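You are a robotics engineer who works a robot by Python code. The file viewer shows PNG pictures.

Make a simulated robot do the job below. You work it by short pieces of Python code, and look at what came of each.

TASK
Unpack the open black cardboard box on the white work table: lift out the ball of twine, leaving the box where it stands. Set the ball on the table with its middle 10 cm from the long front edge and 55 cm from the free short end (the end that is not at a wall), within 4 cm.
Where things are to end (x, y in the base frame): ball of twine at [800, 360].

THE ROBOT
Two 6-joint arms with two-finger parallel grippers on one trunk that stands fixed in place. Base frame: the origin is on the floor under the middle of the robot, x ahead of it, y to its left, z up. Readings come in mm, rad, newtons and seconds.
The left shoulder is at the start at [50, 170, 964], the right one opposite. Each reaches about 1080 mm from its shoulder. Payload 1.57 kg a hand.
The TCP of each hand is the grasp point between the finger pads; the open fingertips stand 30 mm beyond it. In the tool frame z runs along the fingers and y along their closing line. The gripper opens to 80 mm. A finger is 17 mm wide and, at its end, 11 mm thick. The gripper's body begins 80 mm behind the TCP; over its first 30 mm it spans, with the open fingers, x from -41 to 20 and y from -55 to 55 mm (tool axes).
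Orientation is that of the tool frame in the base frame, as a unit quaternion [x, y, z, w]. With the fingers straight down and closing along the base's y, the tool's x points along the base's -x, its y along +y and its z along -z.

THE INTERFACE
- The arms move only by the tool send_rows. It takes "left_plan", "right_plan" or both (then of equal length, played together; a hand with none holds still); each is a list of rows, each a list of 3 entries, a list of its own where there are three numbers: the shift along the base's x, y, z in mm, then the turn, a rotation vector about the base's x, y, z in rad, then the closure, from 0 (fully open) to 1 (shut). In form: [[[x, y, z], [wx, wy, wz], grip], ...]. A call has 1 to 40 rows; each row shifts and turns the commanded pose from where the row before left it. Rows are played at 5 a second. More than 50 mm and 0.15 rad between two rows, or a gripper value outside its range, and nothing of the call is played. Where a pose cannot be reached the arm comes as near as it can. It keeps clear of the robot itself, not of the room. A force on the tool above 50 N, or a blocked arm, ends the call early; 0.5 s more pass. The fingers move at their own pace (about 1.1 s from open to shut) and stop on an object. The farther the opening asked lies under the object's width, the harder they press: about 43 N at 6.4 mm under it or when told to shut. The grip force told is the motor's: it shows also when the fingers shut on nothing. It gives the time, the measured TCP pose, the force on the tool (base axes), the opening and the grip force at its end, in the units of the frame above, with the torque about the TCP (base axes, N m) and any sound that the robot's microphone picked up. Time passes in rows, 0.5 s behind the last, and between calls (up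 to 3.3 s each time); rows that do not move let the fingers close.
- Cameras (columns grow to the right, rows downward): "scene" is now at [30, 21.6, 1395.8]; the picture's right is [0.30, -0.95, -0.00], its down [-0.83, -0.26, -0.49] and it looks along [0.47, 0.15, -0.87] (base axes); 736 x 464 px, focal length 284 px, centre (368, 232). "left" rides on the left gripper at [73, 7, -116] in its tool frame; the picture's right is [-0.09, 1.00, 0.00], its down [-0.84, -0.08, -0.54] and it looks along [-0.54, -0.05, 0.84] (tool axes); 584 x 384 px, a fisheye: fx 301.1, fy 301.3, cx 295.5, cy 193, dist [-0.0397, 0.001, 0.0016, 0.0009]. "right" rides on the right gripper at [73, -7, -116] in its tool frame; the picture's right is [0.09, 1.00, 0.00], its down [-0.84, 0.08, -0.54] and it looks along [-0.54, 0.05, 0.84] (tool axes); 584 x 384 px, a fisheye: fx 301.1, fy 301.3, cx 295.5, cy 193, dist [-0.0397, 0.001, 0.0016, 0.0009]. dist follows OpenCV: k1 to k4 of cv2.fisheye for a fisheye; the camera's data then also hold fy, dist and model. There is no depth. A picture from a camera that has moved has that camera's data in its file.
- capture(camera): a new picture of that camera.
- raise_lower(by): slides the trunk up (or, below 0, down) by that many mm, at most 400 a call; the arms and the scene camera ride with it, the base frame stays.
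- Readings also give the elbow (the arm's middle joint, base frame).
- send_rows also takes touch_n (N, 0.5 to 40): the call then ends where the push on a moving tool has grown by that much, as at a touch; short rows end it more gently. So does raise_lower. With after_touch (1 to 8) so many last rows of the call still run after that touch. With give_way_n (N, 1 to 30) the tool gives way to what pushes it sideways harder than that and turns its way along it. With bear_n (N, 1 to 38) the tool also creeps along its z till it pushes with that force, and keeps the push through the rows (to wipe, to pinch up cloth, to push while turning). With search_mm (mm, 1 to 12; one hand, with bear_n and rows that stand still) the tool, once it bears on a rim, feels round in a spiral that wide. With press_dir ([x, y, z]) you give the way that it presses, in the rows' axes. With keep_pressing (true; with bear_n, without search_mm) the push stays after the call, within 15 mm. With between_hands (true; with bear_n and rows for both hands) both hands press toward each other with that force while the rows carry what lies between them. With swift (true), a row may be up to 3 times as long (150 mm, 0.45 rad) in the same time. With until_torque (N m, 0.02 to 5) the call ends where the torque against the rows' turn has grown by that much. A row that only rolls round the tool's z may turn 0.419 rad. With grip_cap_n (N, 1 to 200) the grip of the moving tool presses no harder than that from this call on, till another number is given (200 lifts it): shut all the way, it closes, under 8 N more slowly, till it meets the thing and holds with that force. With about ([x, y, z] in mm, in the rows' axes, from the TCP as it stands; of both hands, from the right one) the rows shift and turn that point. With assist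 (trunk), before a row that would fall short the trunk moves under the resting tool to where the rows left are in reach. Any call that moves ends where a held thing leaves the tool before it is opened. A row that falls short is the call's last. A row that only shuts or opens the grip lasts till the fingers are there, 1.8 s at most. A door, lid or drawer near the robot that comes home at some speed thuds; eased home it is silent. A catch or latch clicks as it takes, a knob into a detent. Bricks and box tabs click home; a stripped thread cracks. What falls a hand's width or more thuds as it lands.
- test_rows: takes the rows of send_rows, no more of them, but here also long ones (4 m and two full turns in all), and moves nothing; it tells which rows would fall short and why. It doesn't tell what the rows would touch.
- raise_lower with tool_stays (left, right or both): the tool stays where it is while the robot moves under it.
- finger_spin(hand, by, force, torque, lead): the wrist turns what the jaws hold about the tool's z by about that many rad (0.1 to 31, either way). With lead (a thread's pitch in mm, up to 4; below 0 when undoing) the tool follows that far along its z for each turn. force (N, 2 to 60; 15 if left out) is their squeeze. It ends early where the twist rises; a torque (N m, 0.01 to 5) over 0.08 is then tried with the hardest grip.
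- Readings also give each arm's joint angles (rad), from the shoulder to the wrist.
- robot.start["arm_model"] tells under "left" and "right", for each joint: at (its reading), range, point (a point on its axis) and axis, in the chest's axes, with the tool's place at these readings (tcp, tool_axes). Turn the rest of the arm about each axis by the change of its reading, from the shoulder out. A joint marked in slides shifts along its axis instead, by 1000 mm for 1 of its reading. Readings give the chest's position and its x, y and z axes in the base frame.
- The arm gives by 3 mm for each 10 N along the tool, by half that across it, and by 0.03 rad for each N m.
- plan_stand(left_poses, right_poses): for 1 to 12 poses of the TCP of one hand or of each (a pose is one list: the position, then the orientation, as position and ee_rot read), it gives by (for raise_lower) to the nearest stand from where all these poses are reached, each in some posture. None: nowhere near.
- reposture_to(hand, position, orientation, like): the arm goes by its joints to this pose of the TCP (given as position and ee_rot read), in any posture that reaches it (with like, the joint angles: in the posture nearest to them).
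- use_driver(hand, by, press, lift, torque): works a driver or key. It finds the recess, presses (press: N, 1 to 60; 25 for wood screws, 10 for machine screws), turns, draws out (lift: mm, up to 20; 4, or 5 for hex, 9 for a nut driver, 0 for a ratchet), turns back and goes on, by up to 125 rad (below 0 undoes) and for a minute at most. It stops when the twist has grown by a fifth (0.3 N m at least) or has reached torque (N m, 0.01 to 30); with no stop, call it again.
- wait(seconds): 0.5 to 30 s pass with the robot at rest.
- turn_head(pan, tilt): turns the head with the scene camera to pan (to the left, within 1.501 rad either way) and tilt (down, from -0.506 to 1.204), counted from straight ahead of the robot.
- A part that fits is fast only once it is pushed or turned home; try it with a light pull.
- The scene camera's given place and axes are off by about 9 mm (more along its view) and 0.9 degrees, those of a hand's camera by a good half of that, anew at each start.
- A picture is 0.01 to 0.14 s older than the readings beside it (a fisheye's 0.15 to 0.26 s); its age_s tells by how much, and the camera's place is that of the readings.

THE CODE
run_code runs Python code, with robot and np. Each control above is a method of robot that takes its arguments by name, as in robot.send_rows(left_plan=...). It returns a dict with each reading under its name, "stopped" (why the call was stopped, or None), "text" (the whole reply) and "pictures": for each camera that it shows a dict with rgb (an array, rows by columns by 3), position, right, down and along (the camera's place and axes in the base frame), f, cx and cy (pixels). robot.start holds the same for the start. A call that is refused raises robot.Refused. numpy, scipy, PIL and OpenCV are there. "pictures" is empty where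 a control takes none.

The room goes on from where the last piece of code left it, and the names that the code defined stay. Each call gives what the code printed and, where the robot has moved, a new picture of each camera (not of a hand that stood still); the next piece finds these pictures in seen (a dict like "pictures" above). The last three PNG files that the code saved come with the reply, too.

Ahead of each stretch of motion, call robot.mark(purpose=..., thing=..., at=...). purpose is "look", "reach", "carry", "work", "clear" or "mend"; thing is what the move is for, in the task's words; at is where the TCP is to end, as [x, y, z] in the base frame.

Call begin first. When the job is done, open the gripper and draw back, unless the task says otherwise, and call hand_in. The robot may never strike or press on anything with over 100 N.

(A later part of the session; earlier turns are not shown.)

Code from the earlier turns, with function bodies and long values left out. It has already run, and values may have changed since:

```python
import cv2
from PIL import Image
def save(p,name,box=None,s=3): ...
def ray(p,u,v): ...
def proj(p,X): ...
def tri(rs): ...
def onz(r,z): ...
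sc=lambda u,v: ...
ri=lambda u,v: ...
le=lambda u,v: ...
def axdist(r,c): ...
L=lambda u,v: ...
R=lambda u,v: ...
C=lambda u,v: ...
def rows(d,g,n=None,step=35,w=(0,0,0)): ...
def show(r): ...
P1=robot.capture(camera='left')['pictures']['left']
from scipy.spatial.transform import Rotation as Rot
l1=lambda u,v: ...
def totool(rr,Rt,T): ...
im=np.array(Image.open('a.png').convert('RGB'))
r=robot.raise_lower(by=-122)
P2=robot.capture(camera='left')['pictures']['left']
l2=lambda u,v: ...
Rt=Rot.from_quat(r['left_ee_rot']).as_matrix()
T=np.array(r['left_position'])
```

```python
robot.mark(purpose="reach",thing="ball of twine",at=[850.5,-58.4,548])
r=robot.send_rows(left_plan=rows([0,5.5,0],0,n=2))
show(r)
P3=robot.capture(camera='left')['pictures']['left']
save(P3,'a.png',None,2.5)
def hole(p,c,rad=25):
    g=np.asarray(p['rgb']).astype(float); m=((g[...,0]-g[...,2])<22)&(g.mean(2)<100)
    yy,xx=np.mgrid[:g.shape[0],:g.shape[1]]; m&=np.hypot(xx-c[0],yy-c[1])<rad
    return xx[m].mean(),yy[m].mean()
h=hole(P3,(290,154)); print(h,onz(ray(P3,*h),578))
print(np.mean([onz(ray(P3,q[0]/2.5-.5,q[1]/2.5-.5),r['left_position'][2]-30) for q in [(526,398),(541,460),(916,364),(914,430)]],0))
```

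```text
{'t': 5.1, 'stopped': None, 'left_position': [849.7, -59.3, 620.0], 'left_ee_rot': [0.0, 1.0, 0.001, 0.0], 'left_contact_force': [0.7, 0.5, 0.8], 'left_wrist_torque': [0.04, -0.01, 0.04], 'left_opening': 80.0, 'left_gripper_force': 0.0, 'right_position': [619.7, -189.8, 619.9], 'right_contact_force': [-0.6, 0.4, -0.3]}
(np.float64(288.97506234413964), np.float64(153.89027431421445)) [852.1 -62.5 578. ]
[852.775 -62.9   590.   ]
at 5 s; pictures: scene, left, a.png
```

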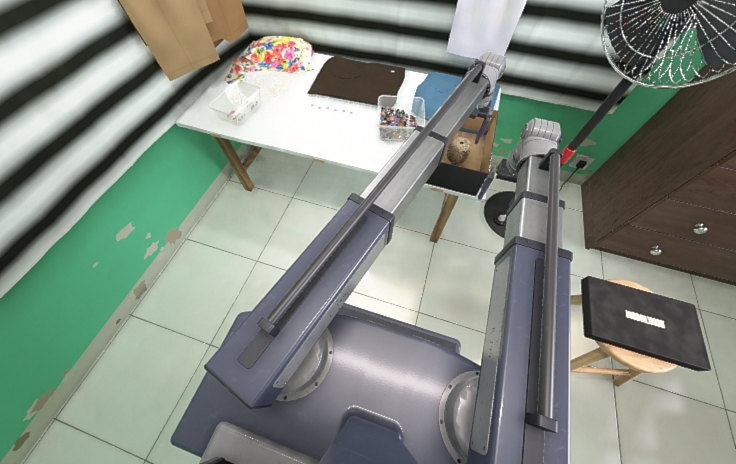

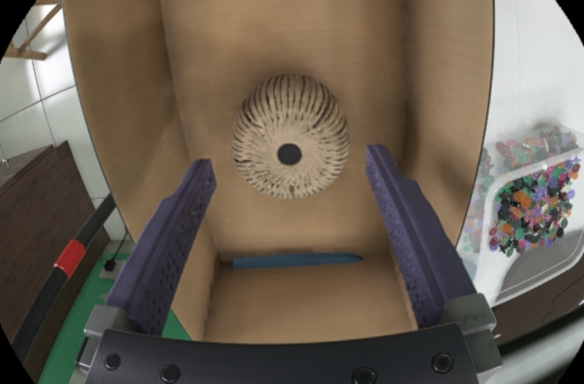

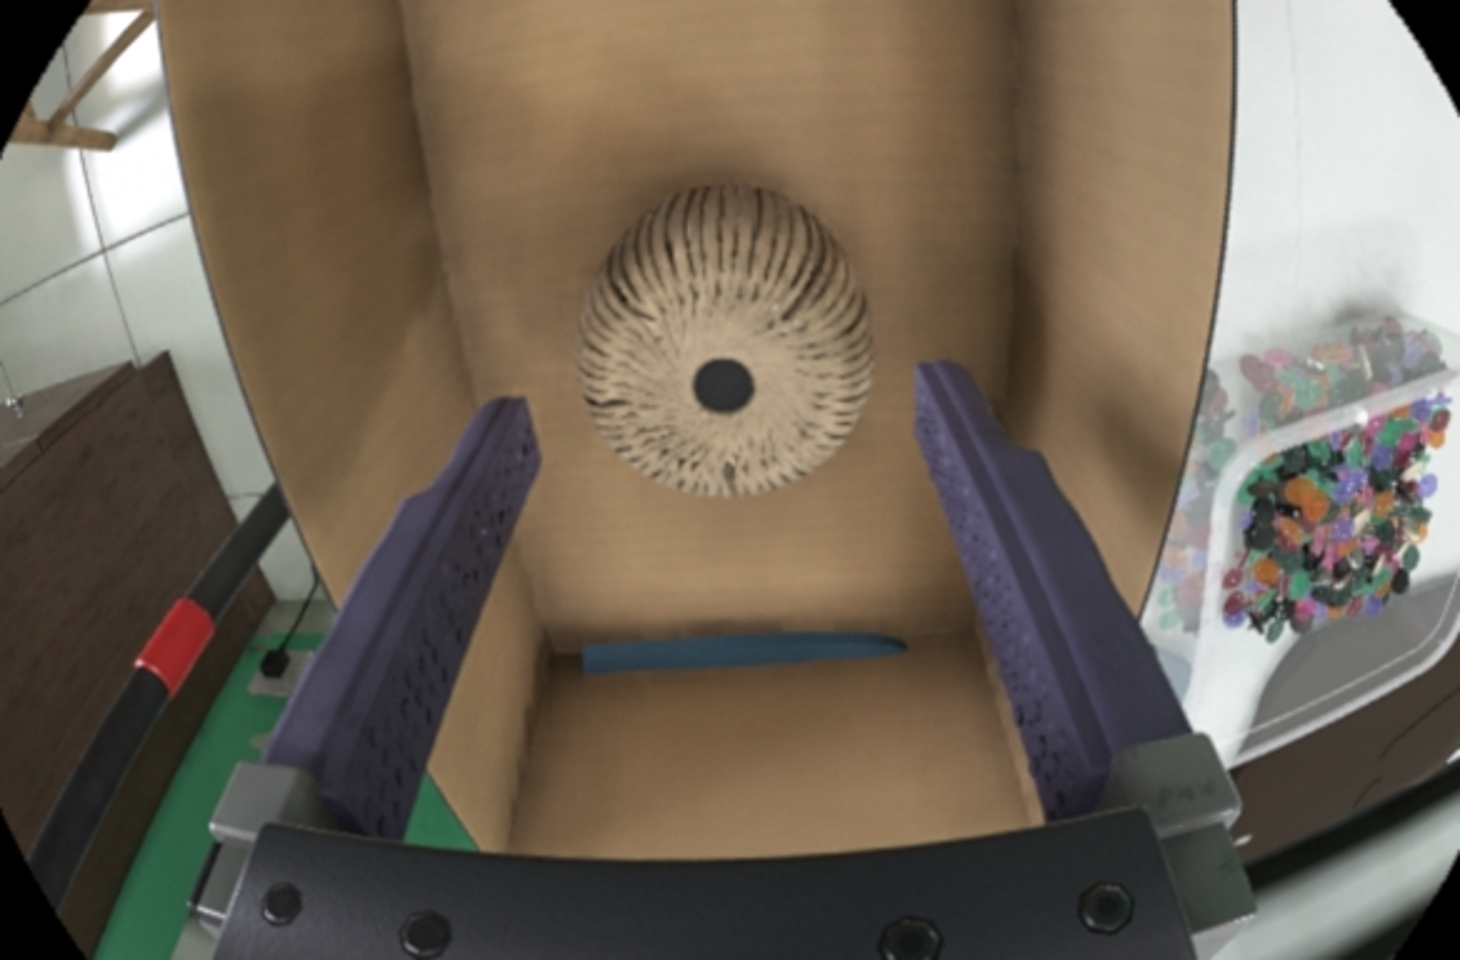

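```python
r=robot.raise_lower(by=-73,touch_n=5)
show(r)
```

```text
{'t': 10.4, 'stopped': None, 'left_position': [850.0, -58.2, 548.0], 'left_ee_rot': [0.0, 1.0, 0.001, 0.0], 'left_contact_force': [0.0, 0.5, -0.2], 'left_wrist_torque': [-0.02, -0.04, -0.02], 'left_opening': 80.0, 'left_gripper_force': 0.0, 'right_position': [620.1, -188.7, 547.0], 'right_contact_force': [0.0, -0.7, -0.3]}
at 10 s; pictures: scene, right, left
```

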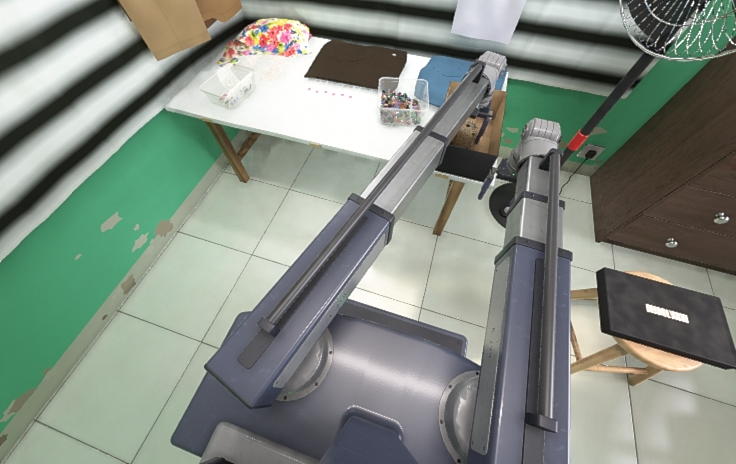

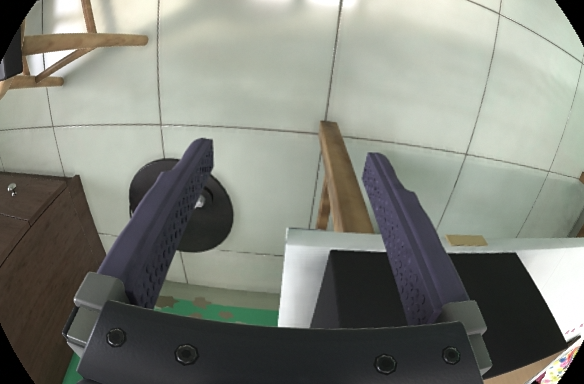

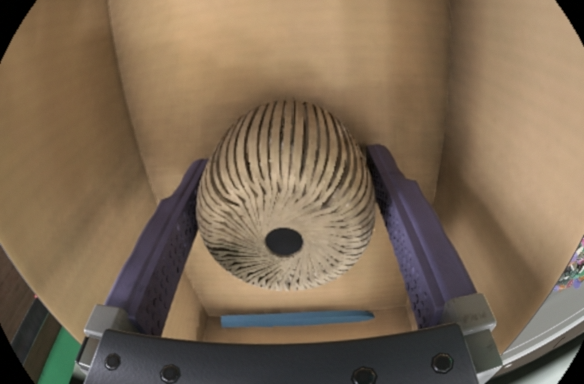

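```python
r=robot.send_rows(left_plan=[[[0,0,0],[0,0,0],1]],grip_cap_n=22)
show(r)
```

```text
{'t': 11.8, 'stopped': None, 'left_position': [850.5, -57.7, 548.0], 'left_ee_rot': [0.0, 1.0, 0.0, -0.002], 'left_contact_force': [-0.2, 0.7, 1.2], 'left_wrist_torque': [-0.01, 0.0, -0.02], 'left_opening': 71.8, 'left_gripper_force': 18.8, 'right_position': [620.1, -188.9, 547.0], 'right_contact_force': [0.2, -0.1, 0.0]}
at 12 s; pictures: scene, left
```

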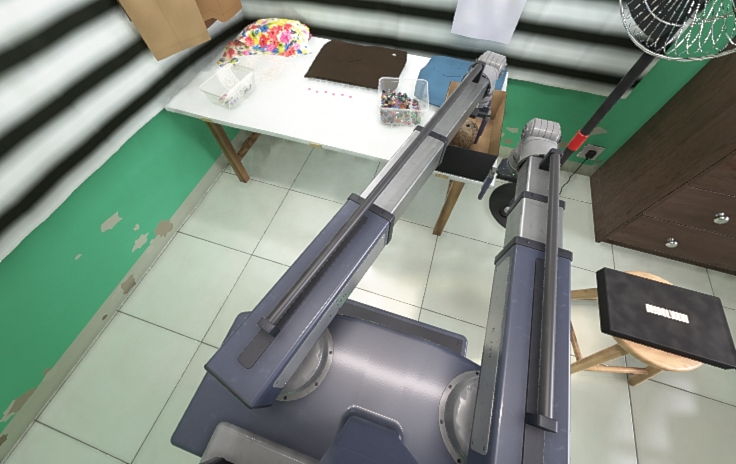

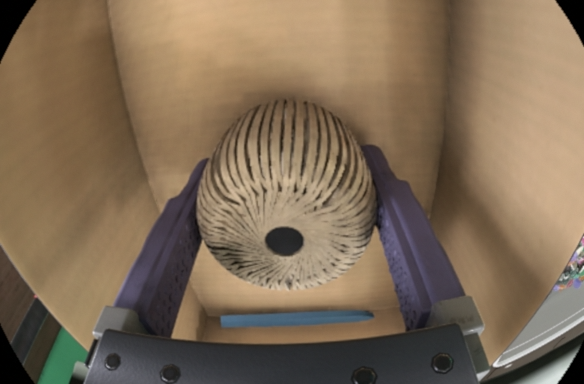

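```python
robot.mark(purpose="carry",thing="ball of twine",at=[800,360,545])
r=robot.raise_lower(by=155)
show(r)
print(robot.test_rows(left_plan=rows([800-r['left_position'][0],360-r['left_position'][1],0],1,step=45))['text'])
```

```text
{'t': 14.1, 'stopped': None, 'left_position': [851.3, -58.4, 702.2], 'left_ee_rot': [0.0, 1.0, 0.001, -0.002], 'left_contact_force': [0.4, 0.1, -1.3], 'left_wrist_torque': [0.02, -0.01, 0.02], 'left_opening': 71.7, 'left_gripper_force': 21.0, 'right_position': [620.3, -189.2, 702.7], 'right_contact_force': [-0.2, -0.4, -1.0]}
every row is in reach
at 14 s; pictures: scene, right, left
```

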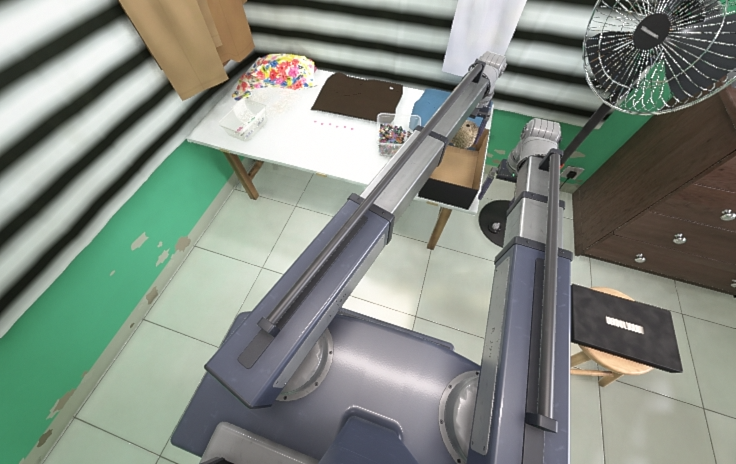

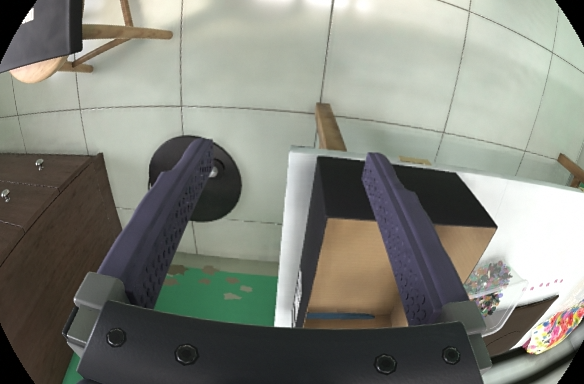

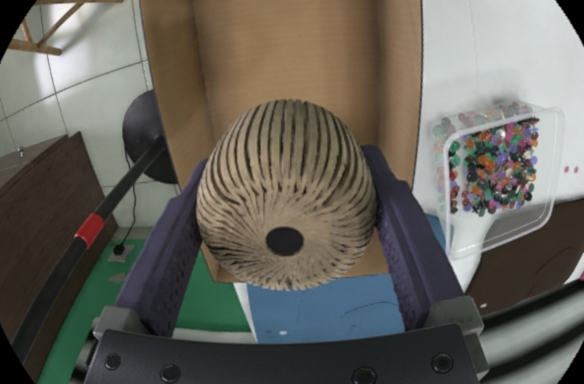

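```python
r=robot.send_rows(left_plan=rows([800-r['left_position'][0],360-r['left_position'][1],0],1,step=45))
show(r)
```

```text
{'t': 17.5, 'stopped': None, 'left_position': [800.7, 358.5, 701.9], 'left_ee_rot': [0.0, 1.0, 0.0, -0.002], 'left_contact_force': [0.0, 0.2, -0.6], 'left_wrist_torque': [-0.03, -0.02, 0.0], 'left_opening': 71.7, 'left_gripper_force': 20.8, 'right_position': [621.1, -189.9, 703.7], 'right_contact_force': [-0.5, 0.4, 0.4]}
at 17 s; pictures: scene, left
```

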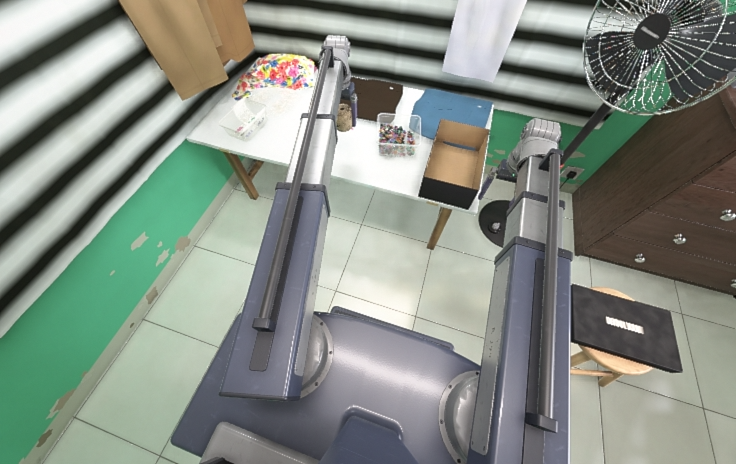

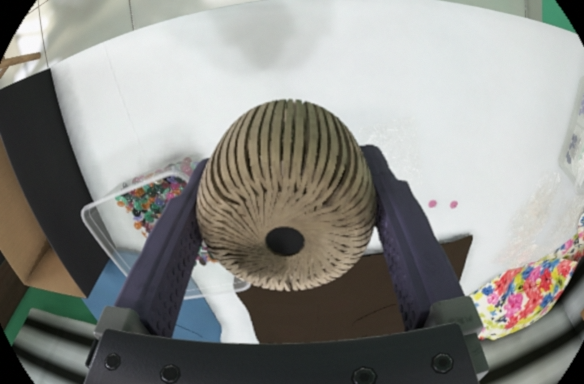

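```python
r=robot.raise_lower(by=-144)
show(r)
if r['stopped'] is None:
    r=robot.raise_lower(by=-22,touch_n=3)
    show(r); print(r['text'])
```

```text
{'t': 19.6, 'stopped': None, 'left_position': [799.4, 358.6, 557.7], 'left_ee_rot': [0.0, 1.0, 0.0, -0.002], 'left_contact_force': [-0.6, 0.0, -1.6], 'left_wrist_torque': [0.0, 0.02, 0.0], 'left_opening': 71.7, 'left_gripper_force': 20.9, 'right_position': [619.0, -188.9, 558.5], 'right_contact_force': [0.5, 0.2, 0.5]}
{'t': 21.4, 'stopped': 'the force on the tool changed by as much as was asked; the commanded pose is now the measured one', 'left_position': [800.9, 358.9, 544.2], 'left_ee_rot': [0.0, 1.0, 0.0, -0.002], 'left_contact_force': [-0.1, 0.5, -1.7], 'left_wrist_torque': [0.0, -0.01, 0.01], 'left_opening': 71.7, 'left_gripper_force': 21.3, 'right_position': [619.4, -187.6, 543.8], 'right_contact_force': [0.4, 0.2, -0.1]}
t: 21.4
left_position: [800.9, 358.9, 544.2]
left_ee_rot: [0.0, 1.0, 0.0, -0.002]
left_contact_force: [-0.1, 0.5, -1.7]
left_wrist_torque: [0.0, -0.01, 0.01]
left_opening: 71.7
left_gripper_force: 21.3
left_joint angles: [0.246, 0.0, 0.175, 0.199, -0.002, -1.574, -0.246]
left_elbow: [703.1, 336.7, 764.7]
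right_position: [619.4, -187.6, 543.8]
right_ee_rot: [0.0, 1.0, -0.001, 0.0]
right_contact_force: [0.4, 0.2, -0.1]
right_wrist_torque: [0.0, 0.0, 0.0]
right_opening: 80.0
right_gripper_force: 0.1
right_joint angles: [0.033, 0.0, 0.086, 0.086, 0.0, -1.569, -0.033]
right_elbow: [516.7, -184.9, 767.0]
trunk travel left (down, up): [-270.0, 700.0]
chest position: [1.2, -0.6, 764.4]
chest axes: [[1.0, 0.0, -0.0008], [0.0, 1.0, -0.0003], [0.0008, 0.0003, 1.0]]
head pan, tilt: [0.304, 1.056]
stopped: the force on the tool changed by as much as was asked; the commanded pose is now the measured one
at 21 s; pictures: scene, right, left
```

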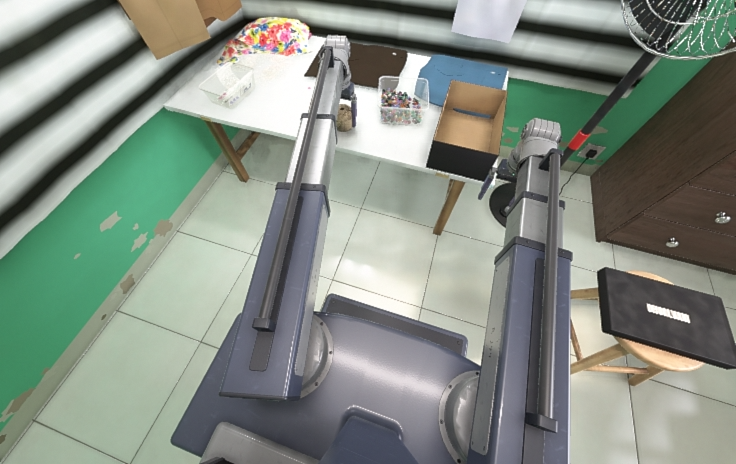

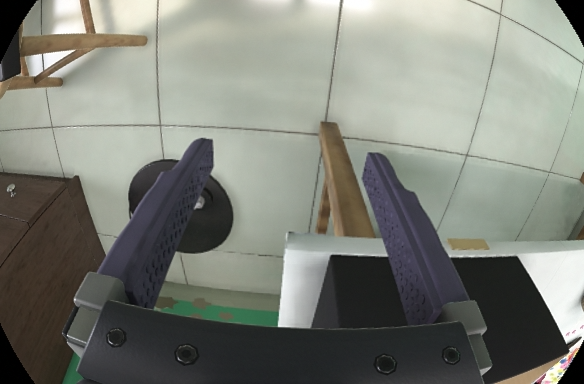

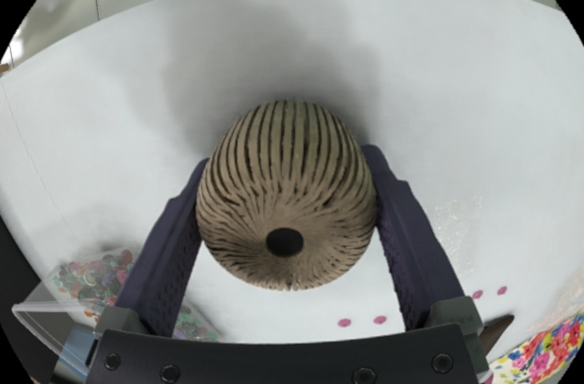

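```python
robot.mark(purpose="clear",thing="ball of twine",at=[800,359,700])
r=robot.send_rows(left_plan=[[[0,0,0],[0,0,0],0]])
show(r)
```

```text
{'t': 22.4, 'stopped': None, 'left_position': [799.5, 358.7, 542.9], 'left_ee_rot': [0.0, 1.0, 0.0, -0.003], 'left_contact_force': [-0.1, -0.5, 0.1], 'left_wrist_torque': [0.0, -0.02, 0.0], 'left_opening': 79.9, 'left_gripper_force': 0.1, 'right_position': [619.3, -187.5, 543.4], 'right_contact_force': [-0.5, -0.1, -0.5]}
at 22 s; pictures: scene, left
```

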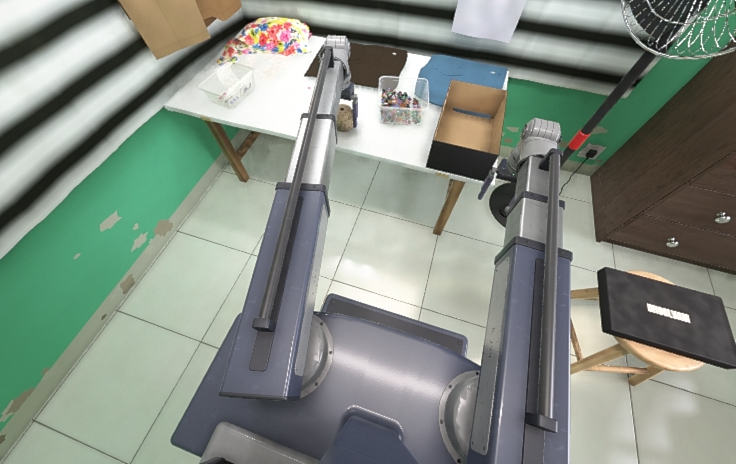

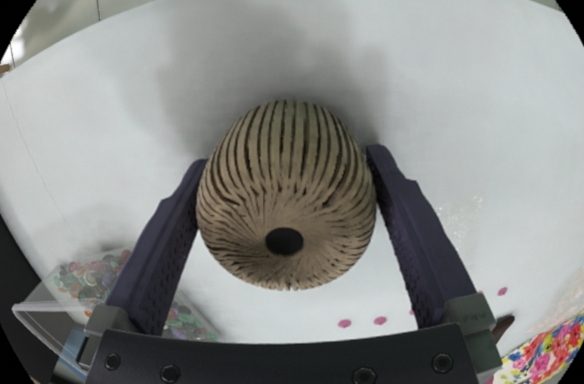

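```python
r=robot.raise_lower(by=160)
show(r)
P4=robot.capture(camera='left')['pictures']['left']
h=hole(P4,proj(P4,[800,356,575]),12); print(h,onz(ray(P4,*h),575))
S4=robot.capture(camera='scene')['pictures']['scene']
im=cv2.resize(np.asarray(S4['rgb']).astype('uint8'),None,fx=4,fy=4,interpolation=cv2.INTER_CUBIC)
for X in [onz(sc(*q),618) for q in [(1217,627),(1007,577),(1073,350),(1260,390)]]+[[800,360,538]]:
    u=(proj(S4,X)+.5)*4; cv2.circle(im,tuple(int(a) for a in u),5,(255,0,0),-1)
Image.fromarray(im[120:1000,680:2120]).save('a.png')
```

```text
{'t': 24.8, 'stopped': None, 'left_position': [800.1, 359.6, 703.1], 'left_ee_rot': [0.0, 1.0, 0.0, -0.003], 'left_contact_force': [-0.8, -0.1, -0.5], 'left_wrist_torque': [0.04, -0.02, 0.04], 'left_opening': 79.9, 'left_gripper_force': 0.0, 'right_position': [621.3, -188.8, 704.0], 'right_contact_force': [-0.1, 0.2, 0.0]}
(np.float64(291.7111111111111), np.float64(109.93888888888888)) [799.2 355.4 575. ]
at 25 s; pictures: scene, right, left, a.png
```

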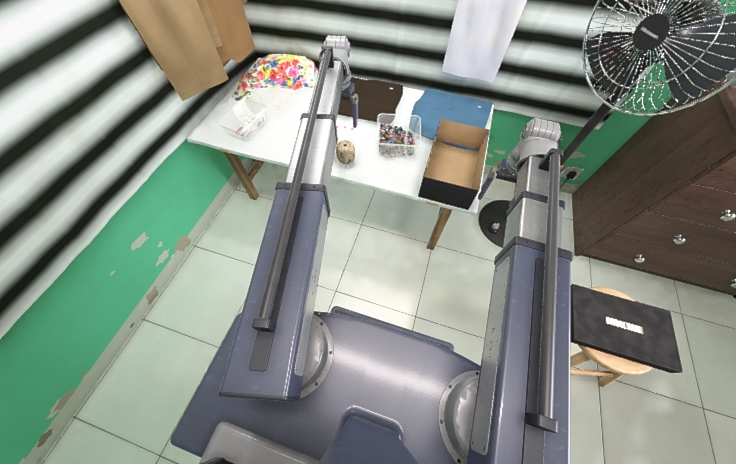

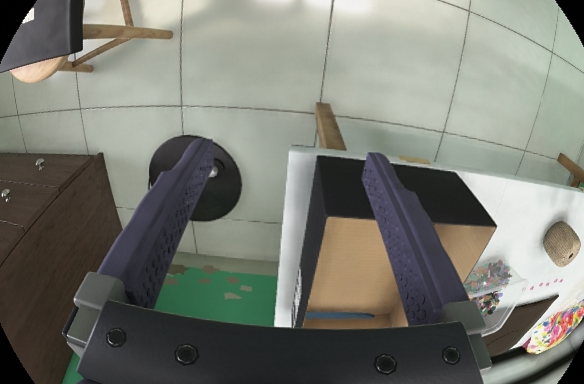

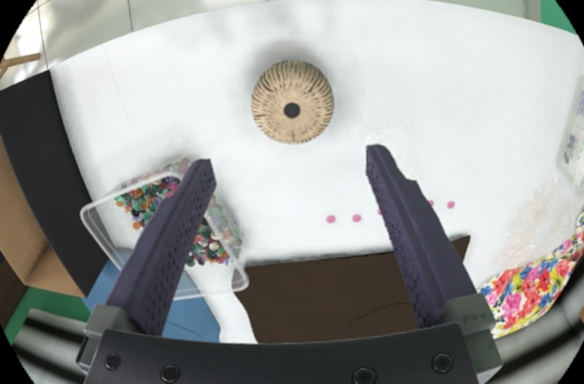

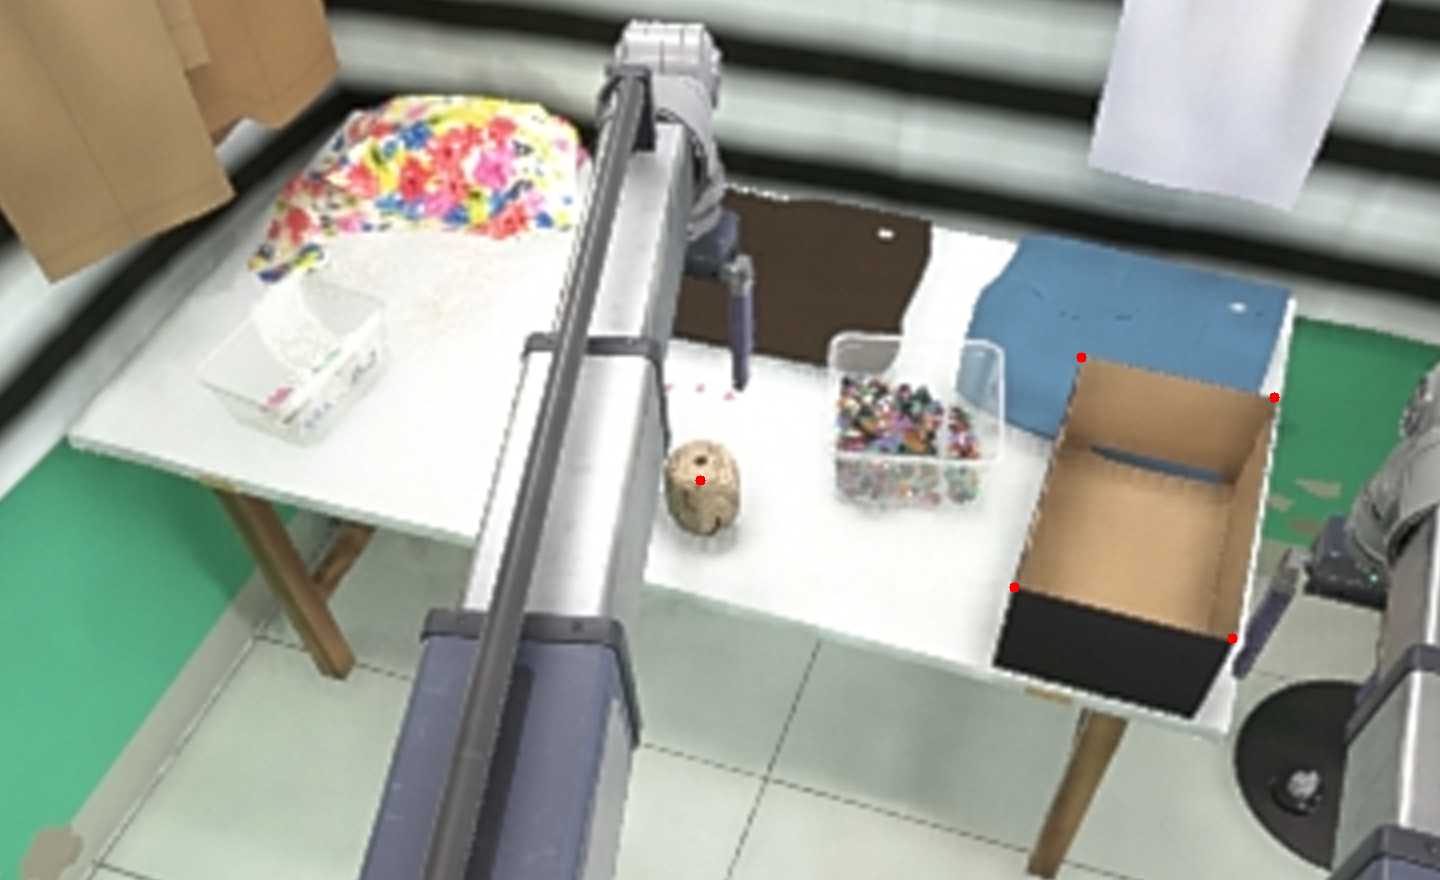

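Request:
hand_in()

```text
Handed in.
```

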